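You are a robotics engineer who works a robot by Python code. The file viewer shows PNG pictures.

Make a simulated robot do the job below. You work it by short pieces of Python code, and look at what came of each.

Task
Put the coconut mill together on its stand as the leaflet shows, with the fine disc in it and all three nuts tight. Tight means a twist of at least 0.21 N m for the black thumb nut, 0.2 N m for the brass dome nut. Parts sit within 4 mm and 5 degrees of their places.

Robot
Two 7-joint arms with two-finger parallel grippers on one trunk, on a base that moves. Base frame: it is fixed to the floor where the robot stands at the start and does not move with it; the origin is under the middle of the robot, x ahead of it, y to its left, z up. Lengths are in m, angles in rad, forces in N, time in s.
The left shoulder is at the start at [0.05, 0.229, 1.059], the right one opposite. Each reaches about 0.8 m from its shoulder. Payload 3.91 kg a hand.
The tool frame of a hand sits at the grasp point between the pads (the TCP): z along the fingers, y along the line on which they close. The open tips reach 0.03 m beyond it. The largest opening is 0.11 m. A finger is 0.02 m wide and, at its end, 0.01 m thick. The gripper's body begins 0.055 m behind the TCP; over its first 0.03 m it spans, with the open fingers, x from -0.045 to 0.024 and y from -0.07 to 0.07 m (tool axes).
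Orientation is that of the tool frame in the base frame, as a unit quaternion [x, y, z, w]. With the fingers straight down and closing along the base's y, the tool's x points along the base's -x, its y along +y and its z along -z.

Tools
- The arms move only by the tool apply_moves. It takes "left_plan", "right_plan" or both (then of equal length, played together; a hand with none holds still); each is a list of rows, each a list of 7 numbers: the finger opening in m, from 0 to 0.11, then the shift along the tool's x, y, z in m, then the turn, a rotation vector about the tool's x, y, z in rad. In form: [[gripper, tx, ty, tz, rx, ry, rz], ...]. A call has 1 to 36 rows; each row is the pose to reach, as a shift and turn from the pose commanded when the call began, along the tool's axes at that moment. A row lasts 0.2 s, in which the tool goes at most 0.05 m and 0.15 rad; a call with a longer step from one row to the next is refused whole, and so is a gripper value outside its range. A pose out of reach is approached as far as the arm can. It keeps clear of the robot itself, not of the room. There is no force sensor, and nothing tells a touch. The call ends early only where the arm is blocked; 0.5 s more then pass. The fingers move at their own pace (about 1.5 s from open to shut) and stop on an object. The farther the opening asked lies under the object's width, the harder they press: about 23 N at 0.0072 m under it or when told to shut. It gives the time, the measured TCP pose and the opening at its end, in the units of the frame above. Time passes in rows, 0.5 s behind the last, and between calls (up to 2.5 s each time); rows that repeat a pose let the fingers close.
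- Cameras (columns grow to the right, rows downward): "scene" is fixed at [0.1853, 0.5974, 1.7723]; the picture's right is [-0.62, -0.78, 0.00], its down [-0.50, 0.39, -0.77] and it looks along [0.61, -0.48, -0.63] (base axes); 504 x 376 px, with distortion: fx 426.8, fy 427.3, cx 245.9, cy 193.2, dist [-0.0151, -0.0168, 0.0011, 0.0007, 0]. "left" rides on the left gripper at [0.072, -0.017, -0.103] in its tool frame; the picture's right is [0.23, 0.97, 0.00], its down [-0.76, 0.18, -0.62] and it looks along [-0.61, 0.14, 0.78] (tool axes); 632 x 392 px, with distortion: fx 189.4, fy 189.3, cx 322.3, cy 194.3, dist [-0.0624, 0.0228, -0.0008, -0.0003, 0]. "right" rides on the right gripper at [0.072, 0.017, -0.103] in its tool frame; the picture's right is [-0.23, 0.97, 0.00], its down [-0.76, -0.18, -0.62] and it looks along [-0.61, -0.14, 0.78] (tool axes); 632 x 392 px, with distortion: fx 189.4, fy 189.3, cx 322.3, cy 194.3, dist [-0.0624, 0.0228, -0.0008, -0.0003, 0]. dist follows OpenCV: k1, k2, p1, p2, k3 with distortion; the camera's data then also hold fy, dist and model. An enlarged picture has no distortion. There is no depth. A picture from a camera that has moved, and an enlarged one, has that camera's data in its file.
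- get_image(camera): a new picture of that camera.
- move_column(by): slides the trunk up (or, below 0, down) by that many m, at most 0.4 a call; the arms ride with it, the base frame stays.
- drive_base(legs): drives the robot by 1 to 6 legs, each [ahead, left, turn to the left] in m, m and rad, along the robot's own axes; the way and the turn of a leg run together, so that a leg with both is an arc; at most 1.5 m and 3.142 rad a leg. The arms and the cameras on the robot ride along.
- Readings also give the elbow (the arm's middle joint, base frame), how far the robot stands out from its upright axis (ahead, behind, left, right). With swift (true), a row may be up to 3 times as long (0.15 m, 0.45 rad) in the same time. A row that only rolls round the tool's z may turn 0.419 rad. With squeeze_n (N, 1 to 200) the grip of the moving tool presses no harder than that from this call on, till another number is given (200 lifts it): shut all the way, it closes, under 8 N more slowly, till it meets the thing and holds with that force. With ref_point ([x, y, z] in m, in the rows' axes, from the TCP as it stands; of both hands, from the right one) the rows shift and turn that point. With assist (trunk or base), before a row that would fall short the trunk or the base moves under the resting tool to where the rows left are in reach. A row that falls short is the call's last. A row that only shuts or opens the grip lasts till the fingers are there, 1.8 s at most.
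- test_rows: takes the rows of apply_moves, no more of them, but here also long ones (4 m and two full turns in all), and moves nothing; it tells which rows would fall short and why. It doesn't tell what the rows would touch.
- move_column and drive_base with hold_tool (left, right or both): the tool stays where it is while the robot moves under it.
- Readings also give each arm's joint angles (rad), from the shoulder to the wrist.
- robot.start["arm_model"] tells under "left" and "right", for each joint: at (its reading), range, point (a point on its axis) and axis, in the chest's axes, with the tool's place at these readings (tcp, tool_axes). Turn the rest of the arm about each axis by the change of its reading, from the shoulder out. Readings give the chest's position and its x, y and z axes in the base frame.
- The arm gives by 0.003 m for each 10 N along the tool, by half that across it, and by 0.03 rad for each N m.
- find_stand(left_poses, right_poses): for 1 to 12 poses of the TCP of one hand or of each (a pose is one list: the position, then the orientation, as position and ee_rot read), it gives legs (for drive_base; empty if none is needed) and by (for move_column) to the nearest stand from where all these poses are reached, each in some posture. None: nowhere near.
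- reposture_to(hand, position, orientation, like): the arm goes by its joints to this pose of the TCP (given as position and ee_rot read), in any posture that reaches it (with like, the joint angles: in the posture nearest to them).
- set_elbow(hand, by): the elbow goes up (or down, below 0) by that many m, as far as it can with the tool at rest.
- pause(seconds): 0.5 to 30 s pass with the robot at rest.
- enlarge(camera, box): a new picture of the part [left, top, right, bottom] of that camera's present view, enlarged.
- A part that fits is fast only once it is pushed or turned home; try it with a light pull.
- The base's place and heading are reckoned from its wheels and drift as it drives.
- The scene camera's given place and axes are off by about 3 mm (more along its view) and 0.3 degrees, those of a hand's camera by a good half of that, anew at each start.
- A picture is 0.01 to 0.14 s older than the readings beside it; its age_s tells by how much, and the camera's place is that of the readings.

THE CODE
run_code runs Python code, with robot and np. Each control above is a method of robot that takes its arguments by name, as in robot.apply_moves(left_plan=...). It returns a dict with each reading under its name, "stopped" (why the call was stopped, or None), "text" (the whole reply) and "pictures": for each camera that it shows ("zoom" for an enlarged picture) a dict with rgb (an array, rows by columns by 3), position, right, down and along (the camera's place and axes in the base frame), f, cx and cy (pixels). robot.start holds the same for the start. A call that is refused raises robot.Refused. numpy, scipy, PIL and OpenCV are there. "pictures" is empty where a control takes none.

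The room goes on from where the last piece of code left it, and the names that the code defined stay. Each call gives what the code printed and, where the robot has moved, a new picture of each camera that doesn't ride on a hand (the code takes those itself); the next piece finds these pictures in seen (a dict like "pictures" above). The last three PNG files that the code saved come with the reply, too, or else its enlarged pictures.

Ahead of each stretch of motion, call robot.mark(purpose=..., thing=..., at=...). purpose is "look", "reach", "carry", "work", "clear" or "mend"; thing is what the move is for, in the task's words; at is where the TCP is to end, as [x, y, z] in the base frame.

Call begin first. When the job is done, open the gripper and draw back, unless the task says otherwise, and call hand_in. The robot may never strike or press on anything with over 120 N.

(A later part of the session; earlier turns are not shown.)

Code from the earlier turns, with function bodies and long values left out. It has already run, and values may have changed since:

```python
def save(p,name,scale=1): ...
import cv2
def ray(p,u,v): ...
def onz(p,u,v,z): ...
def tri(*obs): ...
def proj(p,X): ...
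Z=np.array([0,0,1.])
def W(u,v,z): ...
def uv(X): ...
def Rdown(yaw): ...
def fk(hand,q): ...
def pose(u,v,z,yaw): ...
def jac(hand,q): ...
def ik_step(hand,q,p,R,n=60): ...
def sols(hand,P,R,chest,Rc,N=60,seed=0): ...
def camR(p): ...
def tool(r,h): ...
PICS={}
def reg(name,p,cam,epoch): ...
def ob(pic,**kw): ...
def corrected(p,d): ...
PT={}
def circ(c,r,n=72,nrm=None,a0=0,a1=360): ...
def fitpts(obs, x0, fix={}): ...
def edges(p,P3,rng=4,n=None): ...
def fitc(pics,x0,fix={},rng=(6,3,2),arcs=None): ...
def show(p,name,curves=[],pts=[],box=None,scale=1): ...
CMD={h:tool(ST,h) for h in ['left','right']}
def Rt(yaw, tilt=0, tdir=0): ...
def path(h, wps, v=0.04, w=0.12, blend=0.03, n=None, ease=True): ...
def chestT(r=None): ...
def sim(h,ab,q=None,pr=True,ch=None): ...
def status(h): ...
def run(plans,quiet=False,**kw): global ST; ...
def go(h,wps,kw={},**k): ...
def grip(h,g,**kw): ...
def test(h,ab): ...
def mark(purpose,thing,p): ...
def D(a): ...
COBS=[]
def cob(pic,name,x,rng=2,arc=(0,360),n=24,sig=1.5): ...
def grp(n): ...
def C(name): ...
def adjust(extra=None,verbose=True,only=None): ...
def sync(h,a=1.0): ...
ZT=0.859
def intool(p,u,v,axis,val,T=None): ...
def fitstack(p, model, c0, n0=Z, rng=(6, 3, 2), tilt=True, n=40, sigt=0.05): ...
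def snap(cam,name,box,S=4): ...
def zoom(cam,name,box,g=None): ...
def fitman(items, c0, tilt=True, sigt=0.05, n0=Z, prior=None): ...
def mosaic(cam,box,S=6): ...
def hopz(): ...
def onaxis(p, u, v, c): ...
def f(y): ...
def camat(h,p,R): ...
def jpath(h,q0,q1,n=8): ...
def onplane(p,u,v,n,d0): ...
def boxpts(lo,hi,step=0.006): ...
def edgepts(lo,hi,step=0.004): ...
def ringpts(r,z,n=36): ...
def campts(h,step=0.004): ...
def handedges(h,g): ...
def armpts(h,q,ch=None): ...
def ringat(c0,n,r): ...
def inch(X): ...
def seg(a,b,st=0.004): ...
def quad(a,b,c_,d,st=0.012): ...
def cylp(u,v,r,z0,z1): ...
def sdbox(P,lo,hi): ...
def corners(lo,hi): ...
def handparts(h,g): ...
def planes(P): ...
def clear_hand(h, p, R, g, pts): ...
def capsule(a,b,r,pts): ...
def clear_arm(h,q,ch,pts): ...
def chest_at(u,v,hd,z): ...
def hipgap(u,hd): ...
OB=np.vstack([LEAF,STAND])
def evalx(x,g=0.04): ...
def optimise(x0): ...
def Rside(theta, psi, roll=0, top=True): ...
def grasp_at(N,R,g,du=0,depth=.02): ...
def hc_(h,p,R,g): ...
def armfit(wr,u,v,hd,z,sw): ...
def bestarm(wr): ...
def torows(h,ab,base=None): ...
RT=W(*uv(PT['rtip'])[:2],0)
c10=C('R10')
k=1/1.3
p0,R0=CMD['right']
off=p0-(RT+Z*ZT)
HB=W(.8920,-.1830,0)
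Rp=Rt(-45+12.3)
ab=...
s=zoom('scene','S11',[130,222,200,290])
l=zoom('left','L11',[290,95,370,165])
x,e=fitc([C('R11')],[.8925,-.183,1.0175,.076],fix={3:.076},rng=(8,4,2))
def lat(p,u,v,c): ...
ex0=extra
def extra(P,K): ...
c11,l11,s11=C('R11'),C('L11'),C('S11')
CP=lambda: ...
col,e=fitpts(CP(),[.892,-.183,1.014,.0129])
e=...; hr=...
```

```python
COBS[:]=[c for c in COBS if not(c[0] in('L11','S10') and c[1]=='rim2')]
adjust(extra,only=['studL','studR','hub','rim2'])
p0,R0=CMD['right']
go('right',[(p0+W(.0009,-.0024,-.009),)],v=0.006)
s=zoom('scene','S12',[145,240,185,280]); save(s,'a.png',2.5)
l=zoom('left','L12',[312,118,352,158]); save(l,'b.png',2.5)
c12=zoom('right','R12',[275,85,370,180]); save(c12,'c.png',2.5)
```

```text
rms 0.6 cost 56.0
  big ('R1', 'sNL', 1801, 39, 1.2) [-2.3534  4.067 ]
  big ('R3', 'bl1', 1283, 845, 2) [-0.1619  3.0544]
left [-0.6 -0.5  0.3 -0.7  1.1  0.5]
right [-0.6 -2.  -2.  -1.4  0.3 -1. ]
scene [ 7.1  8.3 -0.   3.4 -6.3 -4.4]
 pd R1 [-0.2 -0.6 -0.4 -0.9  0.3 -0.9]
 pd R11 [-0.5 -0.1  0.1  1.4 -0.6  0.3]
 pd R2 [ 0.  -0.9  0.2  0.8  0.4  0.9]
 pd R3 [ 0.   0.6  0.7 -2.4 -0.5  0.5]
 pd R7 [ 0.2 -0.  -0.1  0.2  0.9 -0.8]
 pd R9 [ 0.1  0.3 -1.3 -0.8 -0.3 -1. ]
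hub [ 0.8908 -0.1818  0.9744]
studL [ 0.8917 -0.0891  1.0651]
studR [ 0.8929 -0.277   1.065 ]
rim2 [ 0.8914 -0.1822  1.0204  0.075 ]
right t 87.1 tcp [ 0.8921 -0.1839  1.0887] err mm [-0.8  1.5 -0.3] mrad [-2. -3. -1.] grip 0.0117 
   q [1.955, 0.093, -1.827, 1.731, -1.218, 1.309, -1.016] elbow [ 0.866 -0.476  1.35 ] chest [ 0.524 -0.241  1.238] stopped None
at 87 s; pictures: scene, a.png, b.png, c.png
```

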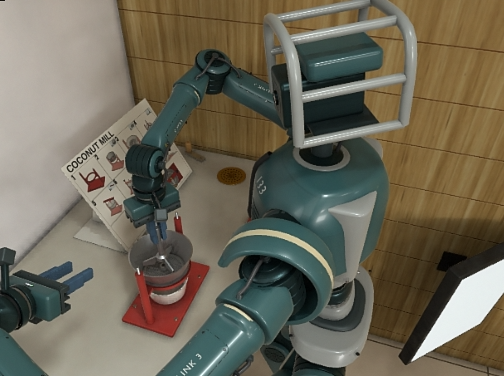

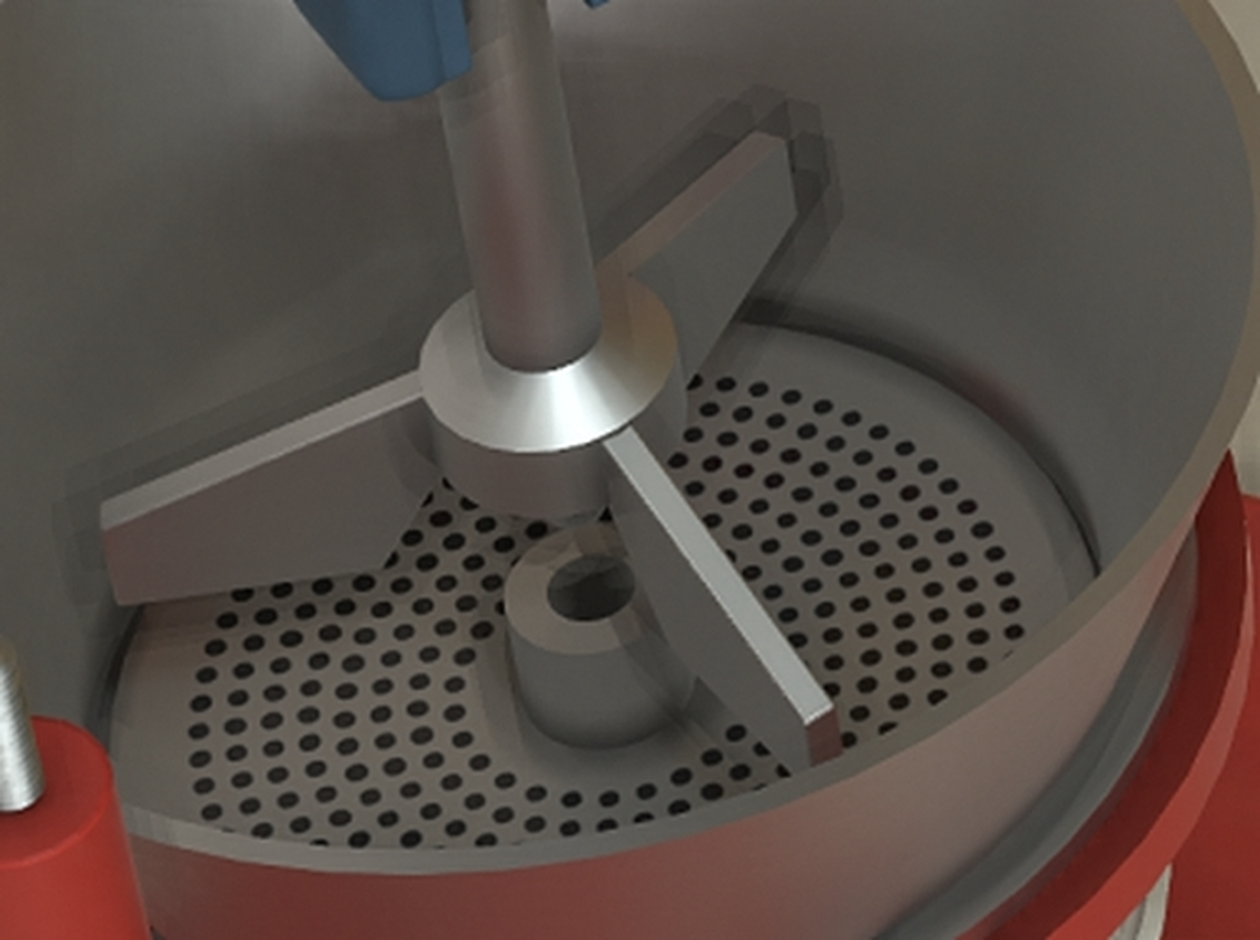

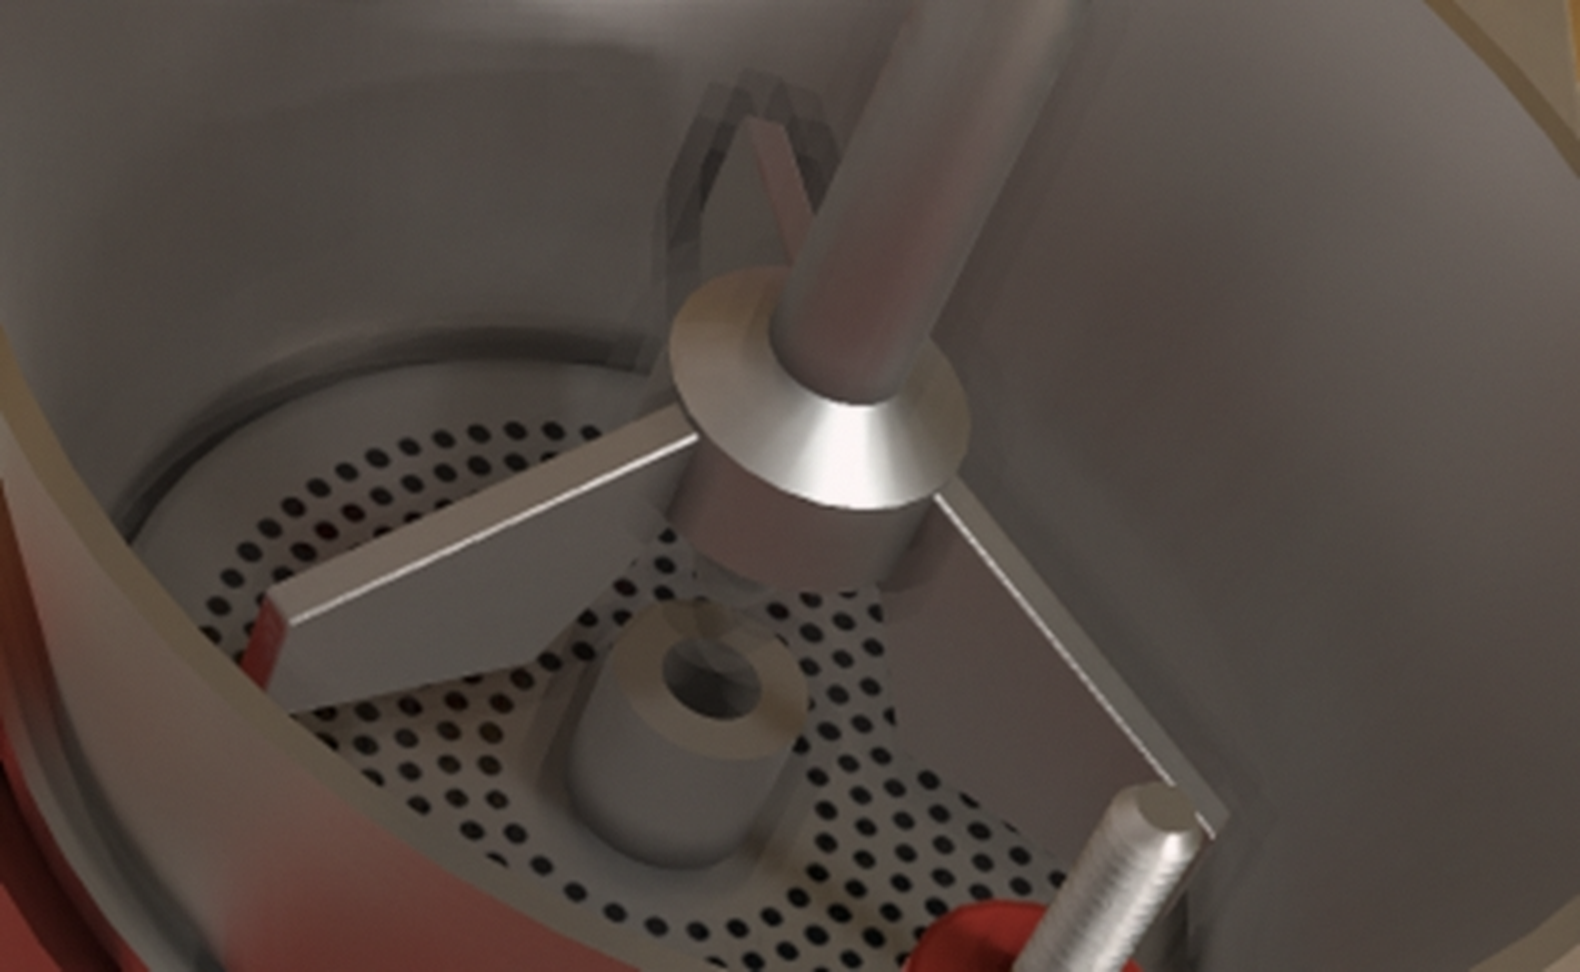

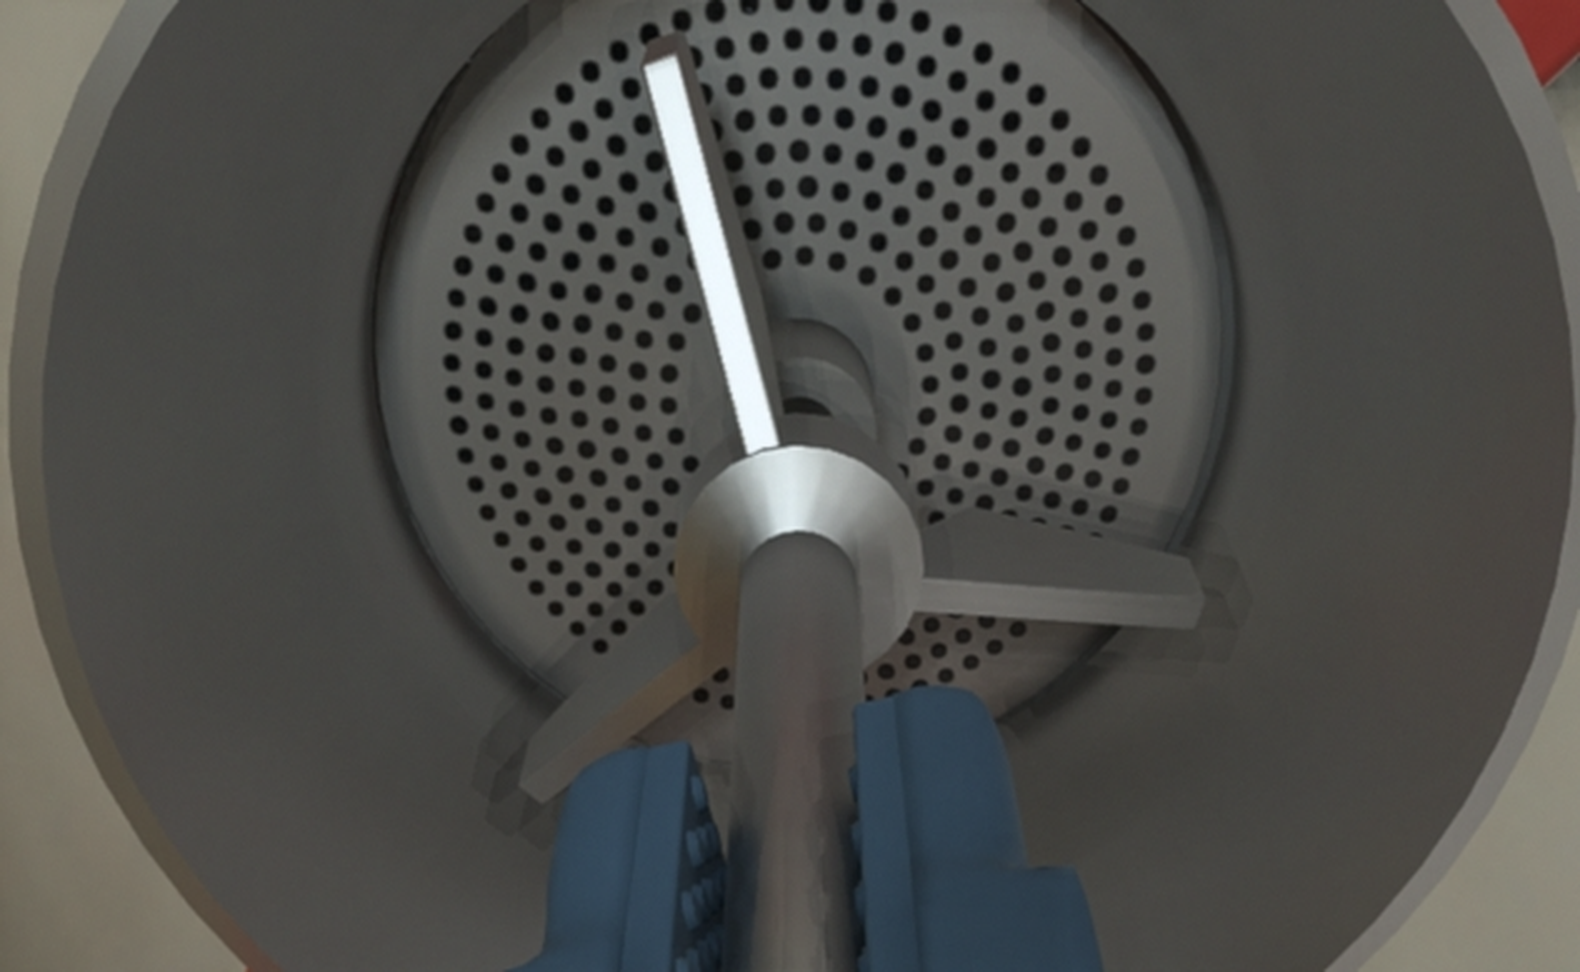

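```python
def offset2(views,c):
    # views: (pic,(u,v) of target,(u,v) of part); returns part - target in table u,v from sideways misses
    A=[];b=[]
    for p,t_,m in views:
        o,d=ray(p,*t_); d=uv(d)[:2]; d/=np.linalg.norm(d); A.append([-d[1],d[0]]); b.append(lat(p,*m,c)-lat(p,*t_,c))
    A=np.array(A);b=np.array(b); x=np.linalg.lstsq(A,b,rcond=None)[0]; print('misses mm',(b*1000).round(2),'resid',((A@x-b)*1000).round(2)); return x
k=lambda u,v,s=2.5:((u+.5)/s-.5,(v+.5)/s-.5)
e=offset2([(s,k(592,588),k(548.5,354)),(l,k(712,678),k(820.5,387.5)),(c12,k(803,400),k(800.5,568))],(.892,-.183)); print(e*1000)
```

```text
misses mm [ 0.05  2.09 -0.62] resid [-0.1   0.02  0.09]
[ 1.5105 -2.2026]
at 87 s; pictures: none, as the robot has not moved
```

```python
def shift(a,b,box):
    x0,y0,x1,y1=box; A=cv2.cvtColor(np.asarray(a['rgb']).astype(np.uint8),cv2.COLOR_RGB2GRAY).astype(np.float32); B=cv2.cvtColor(np.asarray(b['rgb']).astype(np.uint8),cv2.COLOR_RGB2GRAY).astype(np.float32)
    r=cv2.matchTemplate(B,A[y0:y1,x0:x1],cv2.TM_CCOEFF_NORMED); j,i=np.unravel_index(r.argmax(),r.shape)
    def sub(m,c,p): return 0.5*(m-p)/(m-2*c+p)
    return np.array([i-x0+(sub(r[j,i-1],r[j,i],r[j,i+1]) if 0<i<r.shape[1]-1 else 0),j-y0+(sub(r[j-1,i],r[j,i],r[j+1,i]) if 0<j<r.shape[0]-1 else 0)]),float(r.max())
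r=robot.enlarge(camera='scene',box=[145,240,185,280]); print(r['text'])
s2=zoom('scene','tmp',[145,240,185,280]); l2=zoom('left','tmp2',[312,118,352,158]); r2=zoom('right','tmp3',[275,85,370,180])
print('scene collar',shift(s,s2,[165,110,275,190]),'hub',shift(s,s2,[195,220,260,300]))
print('left collar',shift(l,l2,[265,100,390,205]),'hub',shift(l,l2,[225,250,330,350]))
print('right holes',shift(c12,r2,[370,60,470,190]))
print(uv(l2['position']),uv(l['position']),uv(r2['position']),uv(c12['position']))
```

```text
9.40 times; it has an f, cx and cy of its own
scene collar (array([-0.0067, -0.0005]), 0.9997793436050415) hub (array([-0.004 ,  0.0062]), 0.9984182119369507)
left collar (array([ 0.005 , -0.0028]), 0.9997951984405518) hub (array([-0.    ,  0.0043]), 0.9976205825805664)
right holes (array([-0.0027, -0.0021]), 0.9992759823799133)
[0.9782 0.0965 1.2521] [0.9782 0.0965 1.2521] [ 0.8371 -0.1297  1.1944] [ 0.8371 -0.1297  1.1944]
at 87 s; pictures: 307_zoom.png, 308_zoom.png, 309_zoom.png
```

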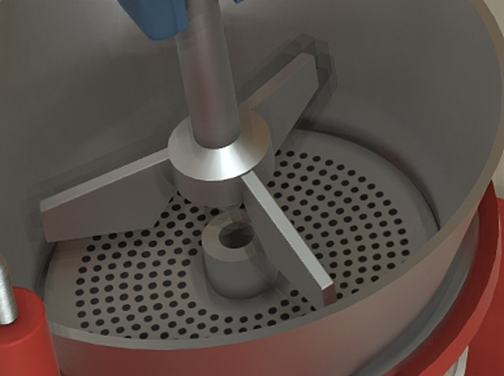

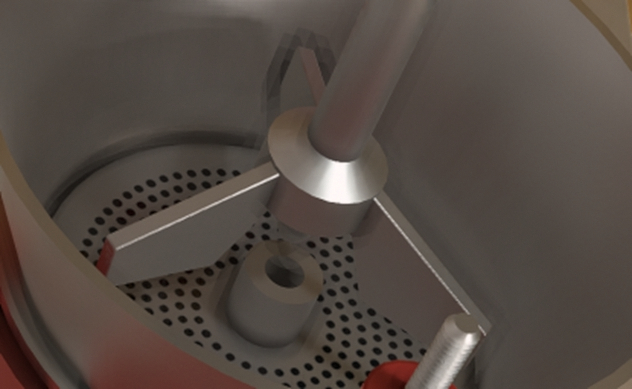

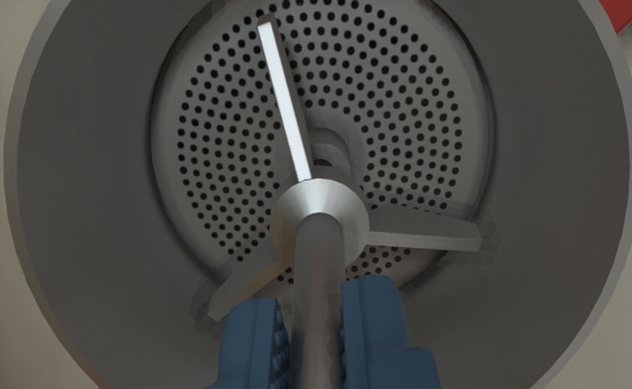

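```python
REF=dict(s=s,l=l,r=c12)
def rotor_err():
    s2=zoom('scene','tmp',[145,240,185,280]); l2=zoom('left','tmp2',[312,118,352,158]); r2=zoom('right','tmp3',[275,85,370,180])
    a=shift(REF['s'],s2,[165,125,275,185]); b=shift(REF['s'],s2,[130,270,260,330]); c_=shift(REF['l'],l2,[265,130,390,205]); d=shift(REF['l'],l2,[225,290,340,370]); e=shift(REF['r'],r2,[340,90,460,190]); f=shift(REF['r'],r2,[180,90,275,190])
    print([round(x[1],2) for x in (a,b,c_,d,e,f)],a[0],c_[0]-d[0])
    save(s2,'a.png',2); save(l2,'b.png',2)
    return offset2([(s2,k(592,588)+b[0],k(548.5,354)+a[0]),(l2,k(712,678)+d[0],k(820.5,387.5)+c_[0]),(r2,k(803,400)+(e[0]+f[0])/2,k(800.5,568))],(.892,-.183))
p0,R0=CMD['right']
go('right',[(p0+W(-.001,.0015,-.002),)],v=0.003)
e=rotor_err(); print(e*1000)
```

```text
right t 88.0 tcp [ 0.8905 -0.1818  1.0884] err mm [-1.4  2.1  1.4] mrad [-2. -3.  1.] grip 0.0117 
   q [1.951, 0.086, -1.831, 1.731, -1.222, 1.306, -1.011] elbow [ 0.867 -0.473  1.349] chest [ 0.524 -0.241  1.238] stopped None
[0.99, 1.0, 1.0, 0.99, 0.94, 0.97] [3.4337 9.9502] [ 1.9779 13.3357]
misses mm [-0.34  0.59 -0.68] resid [-0.08  0.02  0.08]
[ 0.2817 -1.1264]
at 88 s; pictures: scene, a.png, b.png
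```

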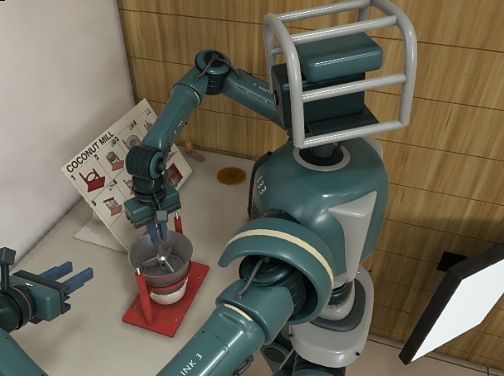

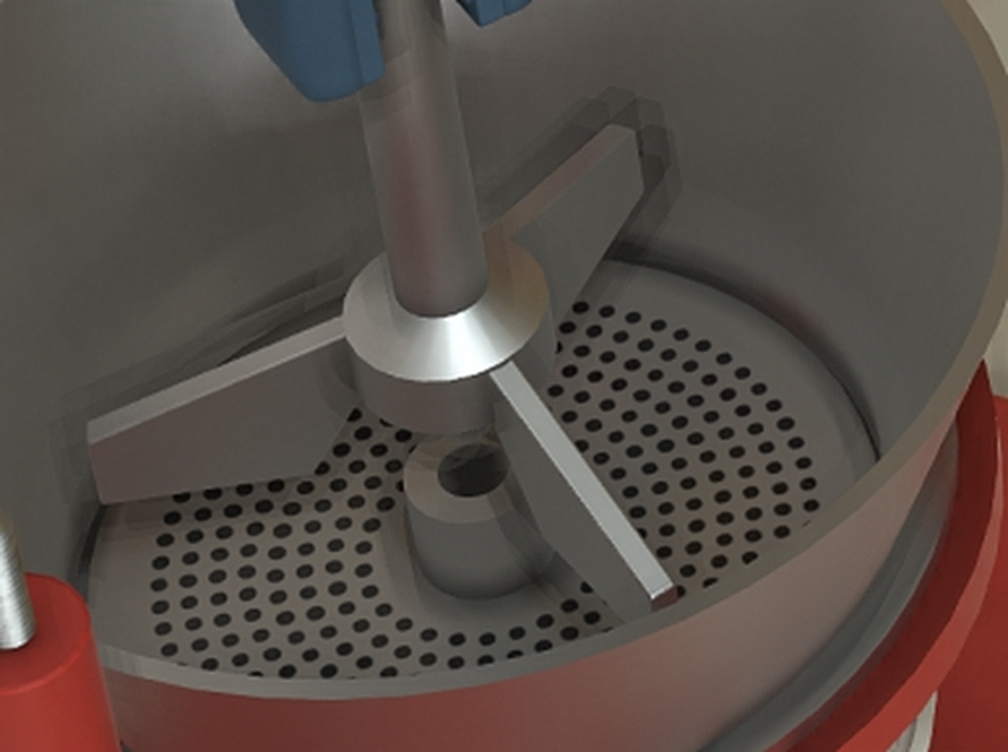

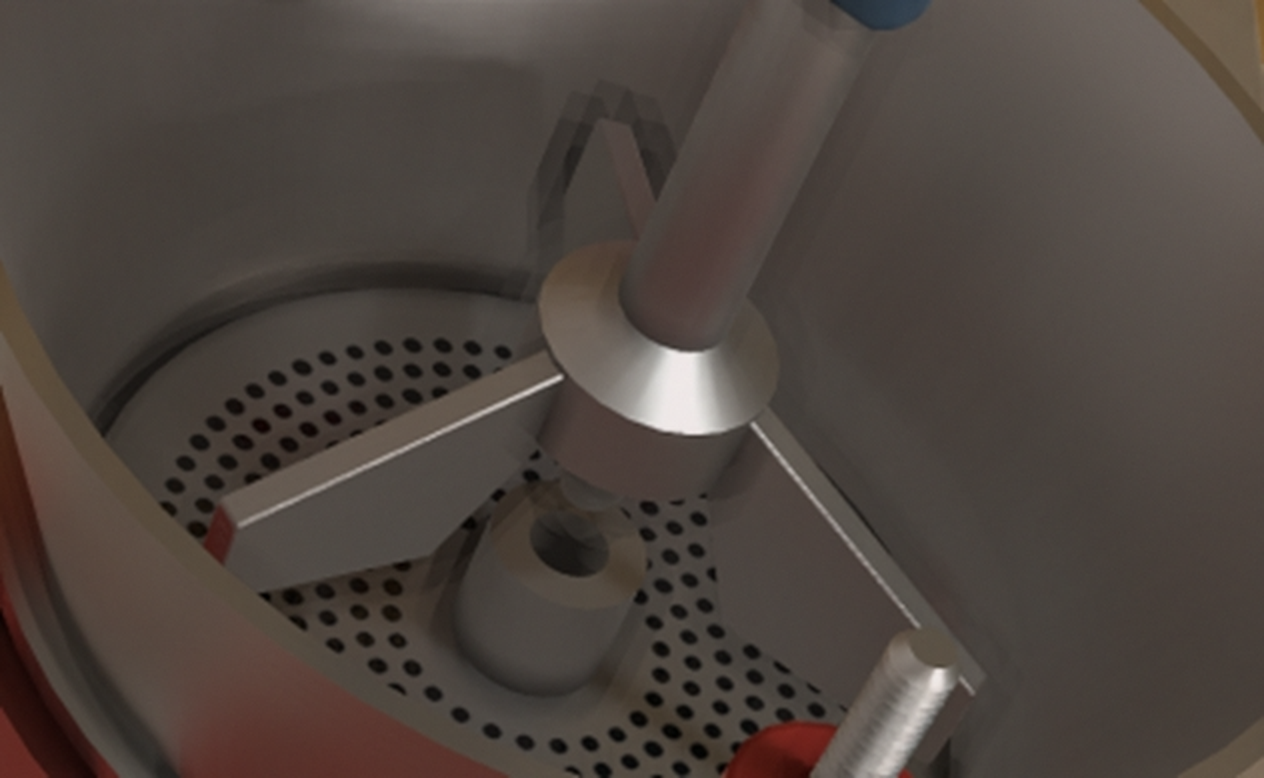

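```python
p0,R0=CMD['right']; d=W(-.0003,.0009,0)
go('right',[(p0+d-Z*.002,),(p0+d-Z*.012,)],v=0.003,blend=0.002)
e=rotor_err(); print(e*1000)
r2=C('tmp3'); print('rotor in hand',shift(REF['r'],r2,[290,178,375,260]))
```

```text
right t 89.5 tcp [ 0.8909 -0.1821  1.0751] err mm [-0.7  0.9  0.1] mrad [-2. -3. -1.] grip 0.0117 
   q [1.93, 0.079, -1.848, 1.73, -1.243, 1.286, -1.005] elbow [ 0.868 -0.467  1.341] chest [ 0.524 -0.241  1.238] stopped None
[0.98, 0.91, 0.98, 0.79, 0.68, 0.82] [ 5.907  45.5187] [-19.2257  58.8962]
misses mm [0.6  0.54 0.31] resid [-0.12  0.02  0.11]
[ 0.5916 -0.0043]
rotor in hand (array([-0.0979,  0.009 ]), 0.9786596894264221)
at 90 s; pictures: scene, a.png, b.png
```

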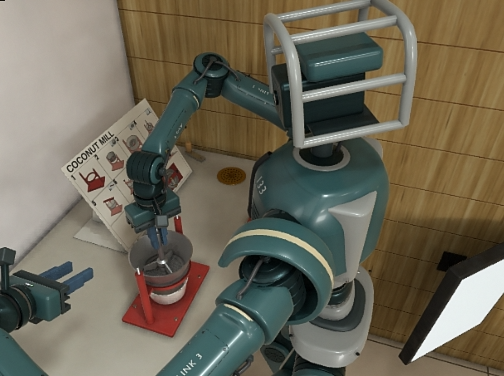

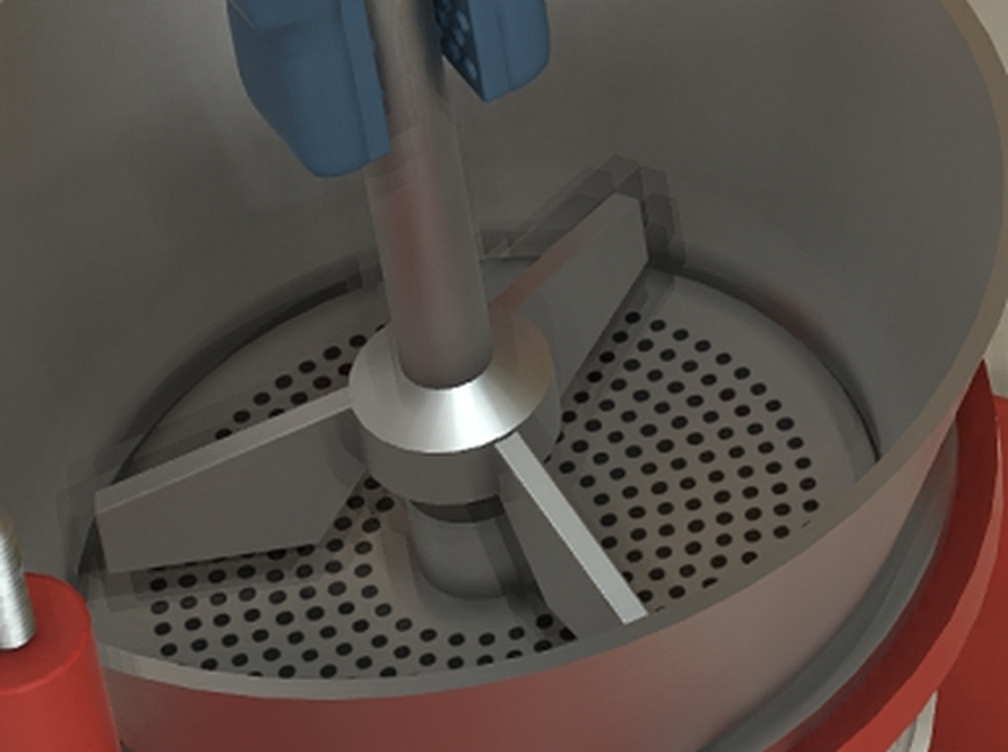

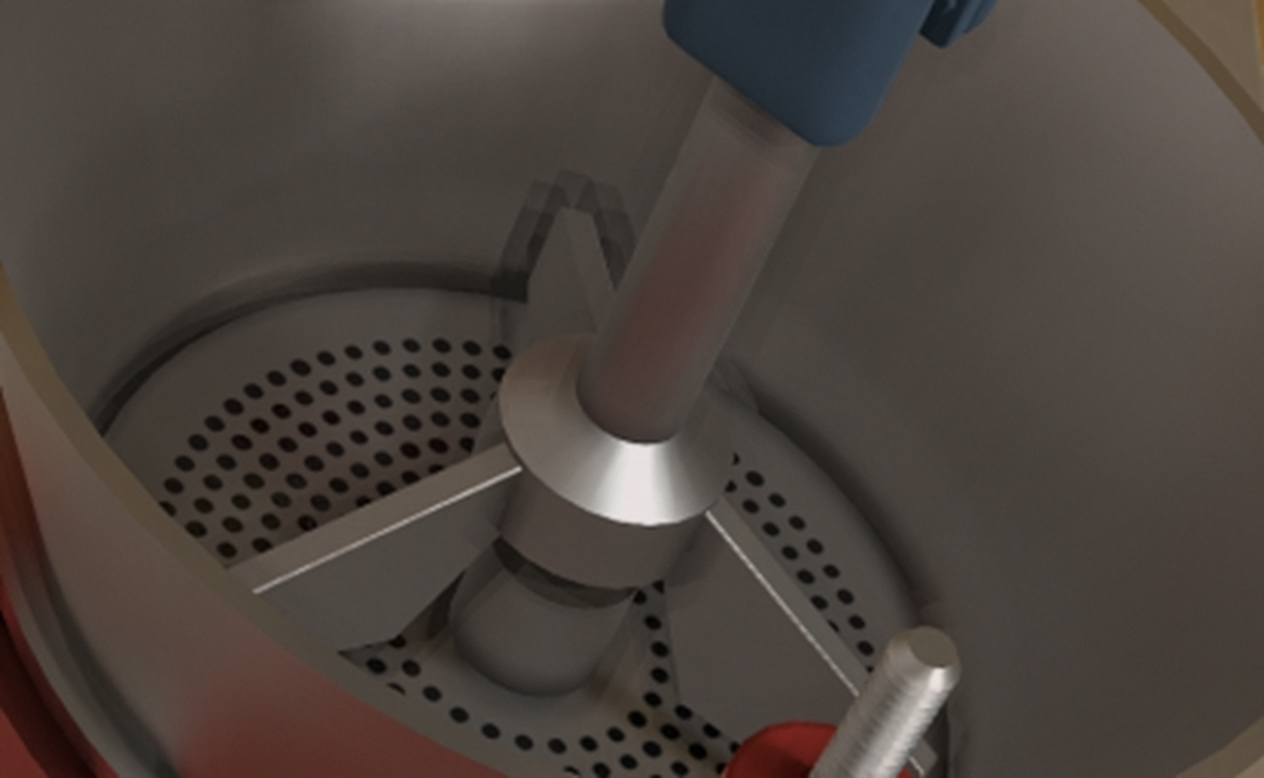

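```python
p0,R0=CMD['right']
go('right',[(p0+W(-.0003,0,-.0085),)],v=0.004)
s2=zoom('scene','S13',[145,240,185,280]); l2=zoom('left','L13',[312,118,352,158]); r2=zoom('right','tmp3',[275,85,370,180]); save(s2,'a.png',2); save(l2,'b.png',2)
print('rotor in hand',shift(REF['r'],r2,[290,178,375,260]),'scene collar',shift(REF['s'],s2,[165,125,275,185]))
```

```text
right t 90.6 tcp [ 0.8909 -0.1807  1.0683] err mm [-0.4  2.3  1.8] mrad [-1. -2. -1.] grip 0.0117 
   q [1.92, 0.073, -1.857, 1.73, -1.255, 1.278, -1.0] elbow [ 0.872 -0.468  1.34 ] chest [ 0.524 -0.241  1.239] stopped None
rotor in hand (array([-0.4518, -0.0875]), 0.9710421562194824) scene collar (array([ 8.0192, 64.8505]), 0.9841600060462952)
at 91 s; pictures: scene, a.png, b.png
```

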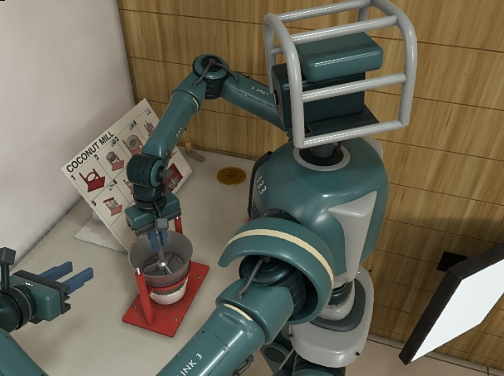

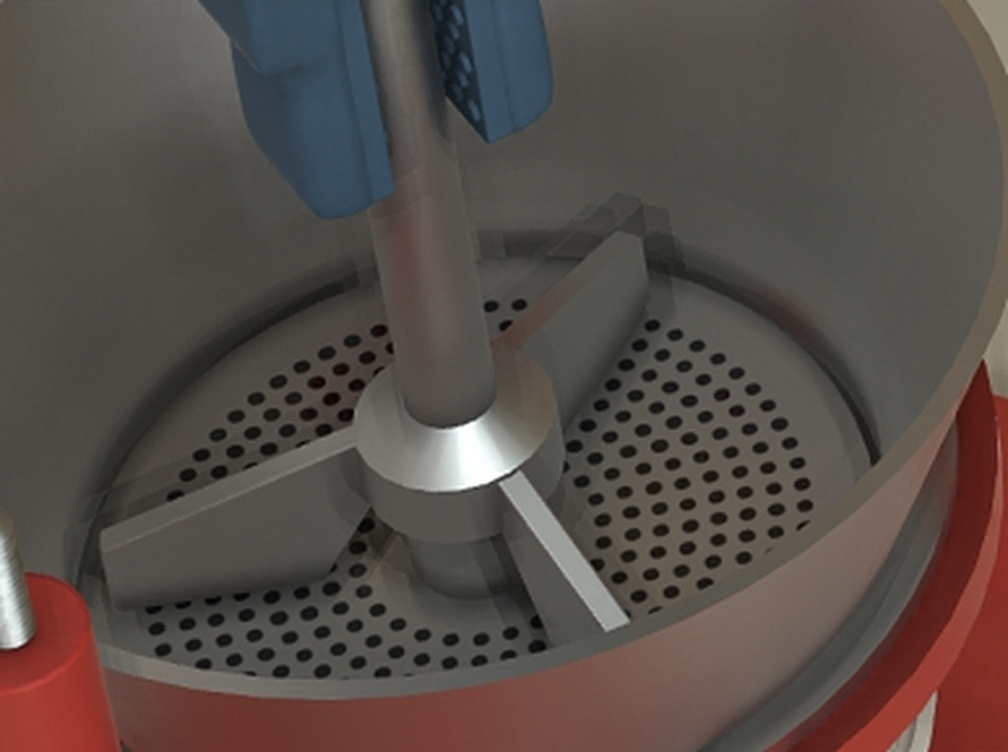

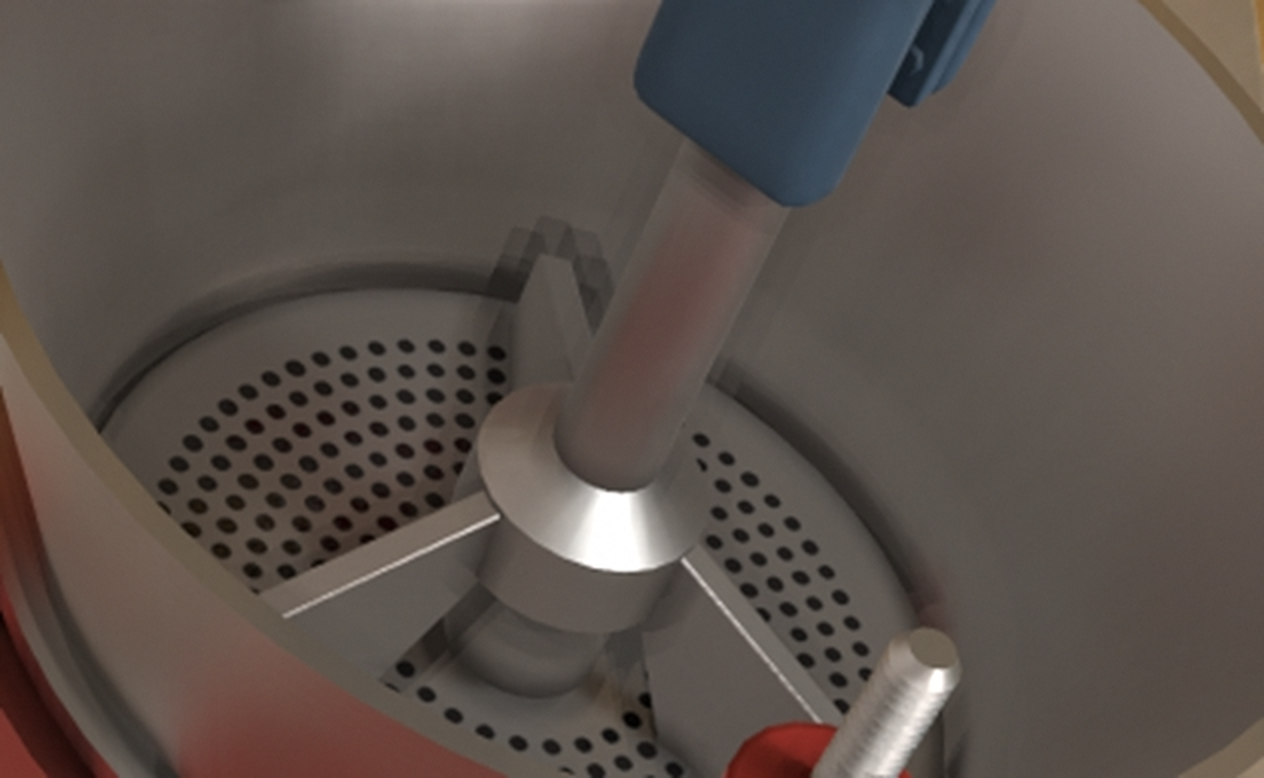

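```python
b1,b2,b3=[uv(PT[n]) for n in ('bh1','bh2','bh3')]; angB=np.degrees(np.arctan2(*(b3-b1)[1::-1])); sl,sr=uv(PT['studL']),uv(PT['studR']); angS=np.degrees(np.arctan2(*(sl-sr)[1::-1])); print(angB,angS,np.linalg.norm(b3-b1),np.linalg.norm(sl-sr))
Rg=Rt(angB-180); pg=W(*((b1+b2+b3)/3)[:2],0.8905)+D(angB)*0.008
cm=camat('right',pg,Rg); cm['dist']=[-0.0624,0.0228,-0.0008,-0.0003,0]; print(proj(cm,np.array([PT['bh1'],PT['bh2'],PT['bh3']])))
p0,R0=CMD['right']
ab=[(p0,R0,0.03),(p0,R0,0.035)]+[(p,R,max(g,.035)) for p,R,g in path('right',[(p0+Z*0.09,None,0.04),(W(.87,-.36,1.135),Rt(-55),0.055),(W(.83,-.55,0.99),Rg,0.055),(pg+Z*0.04,Rg,0.055)],v=0.045)]
print(len(ab),test('right',ab)); o=sim('right',ab+[(pg,Rg,.05)])
OB2=np.vstack([OB,cylp(.892,-.183,.006,1.0,1.097)])
for x,a in zip(o,ab):
    p,R,ca=clear_arm('right',x[0],chestT(),OB2); ca.update(clear_hand('right',p,R,a[2],OB2)); k_=min(ca,key=ca.get); print(k_,round(ca[k_],3),end='; ')
print(clear_arm('right',o[-1][0],chestT(),OB2)[2])
```

```text
92.94183990447874 90.3794926100487 0.18783682571958335 0.1878498370478667
[[343.7272 246.5583]
 [324.7241 176.2199]
 [282.9826  24.1029]]
17 every row is in reach
0 [ 1.92  0.08 -1.86  1.73 -1.26  1.27 -1.  ] el [ 0.871 -0.471  1.339] wr [ 0.891 -0.183  1.257] err 0.0000
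3 [ 2.    0.1  -1.78  1.71 -1.16  1.37 -1.04] el [ 0.861 -0.478  1.364] wr [ 0.891 -0.183  1.312] err 0.0000
6 [ 2.09  0.42 -1.8   1.98 -1.13  1.39 -0.88] el [ 0.833 -0.574  1.38 ] wr [ 0.88  -0.28   1.335] err 0.0000
9 [ 2.12  0.83 -1.97  2.26 -1.27  1.37 -0.73] el [ 0.774 -0.684  1.349] wr [ 0.861 -0.401  1.293] err 0.0000
12 [ 2.05  1.24 -2.21  2.37 -1.59  1.34 -0.66] el [ 0.688 -0.756  1.282] wr [ 0.839 -0.506  1.214] err 0.0000
15 [ 1.93  1.64 -2.4   2.39 -1.94  1.28 -0.79] el [ 0.58  -0.779  1.223] wr [ 0.785 -0.58   1.131] err 0.0000
17 [ 1.85  1.57 -2.53  2.32 -2.07  1.09 -0.73] el [ 0.598 -0.779  1.227] wr [ 0.776 -0.587  1.081] err 0.0000
t1 0.009; t1 0.011; t1 0.011; t1 0.014; t1 0.023; t1 0.028; t1 0.05; t1 0.045; t1 0.064; t1 0.091; elbow 0.082; elbow 0.058; elbow 0.038; elbow 0.024; elbow 0.016; elbow 0.015; elbow 0.015; {'flange': np.float64(0.12050029394274911), 'wrist': np.float64(0.18549994661889183), 'fore': np.float64(0.08068082658612), 'elbow': np.float64(0.014999531834687649), 'upper': np.float64(0.018999531834687652)}
at 91 s; pictures: scene
```

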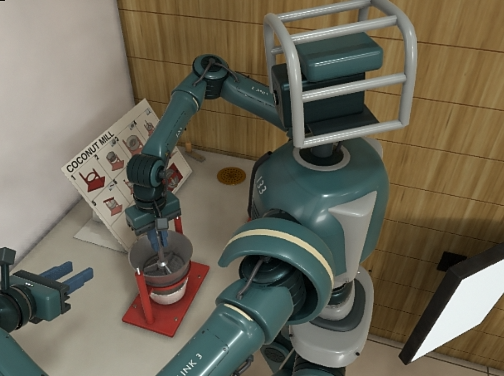

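```python
mark('reach','bar',pg)
run({'right':ab})
c14=snap('right','R14',[230,0,420,225],S=6); save(c14,'b.png')
s=zoom('scene','S14',[125,195,205,290]); save(s,'a.png',2.5)
l=zoom('left','L14',[300,55,380,165]); save(l,'c.png',2.5)
```

```text
right t 95.2 tcp [ 0.7757 -0.5859  0.9311] err mm [-0.5  0.7  0.6] mrad [ 3. -1.  4.] grip 0.0543 
   q [1.782, 1.667, -2.302, 2.396, -1.981, 1.241, -0.81] elbow [ 0.568 -0.781  1.225] chest [ 0.526 -0.242  1.24 ] stopped None
at 95 s; pictures: scene, b.png, a.png, c.png
```

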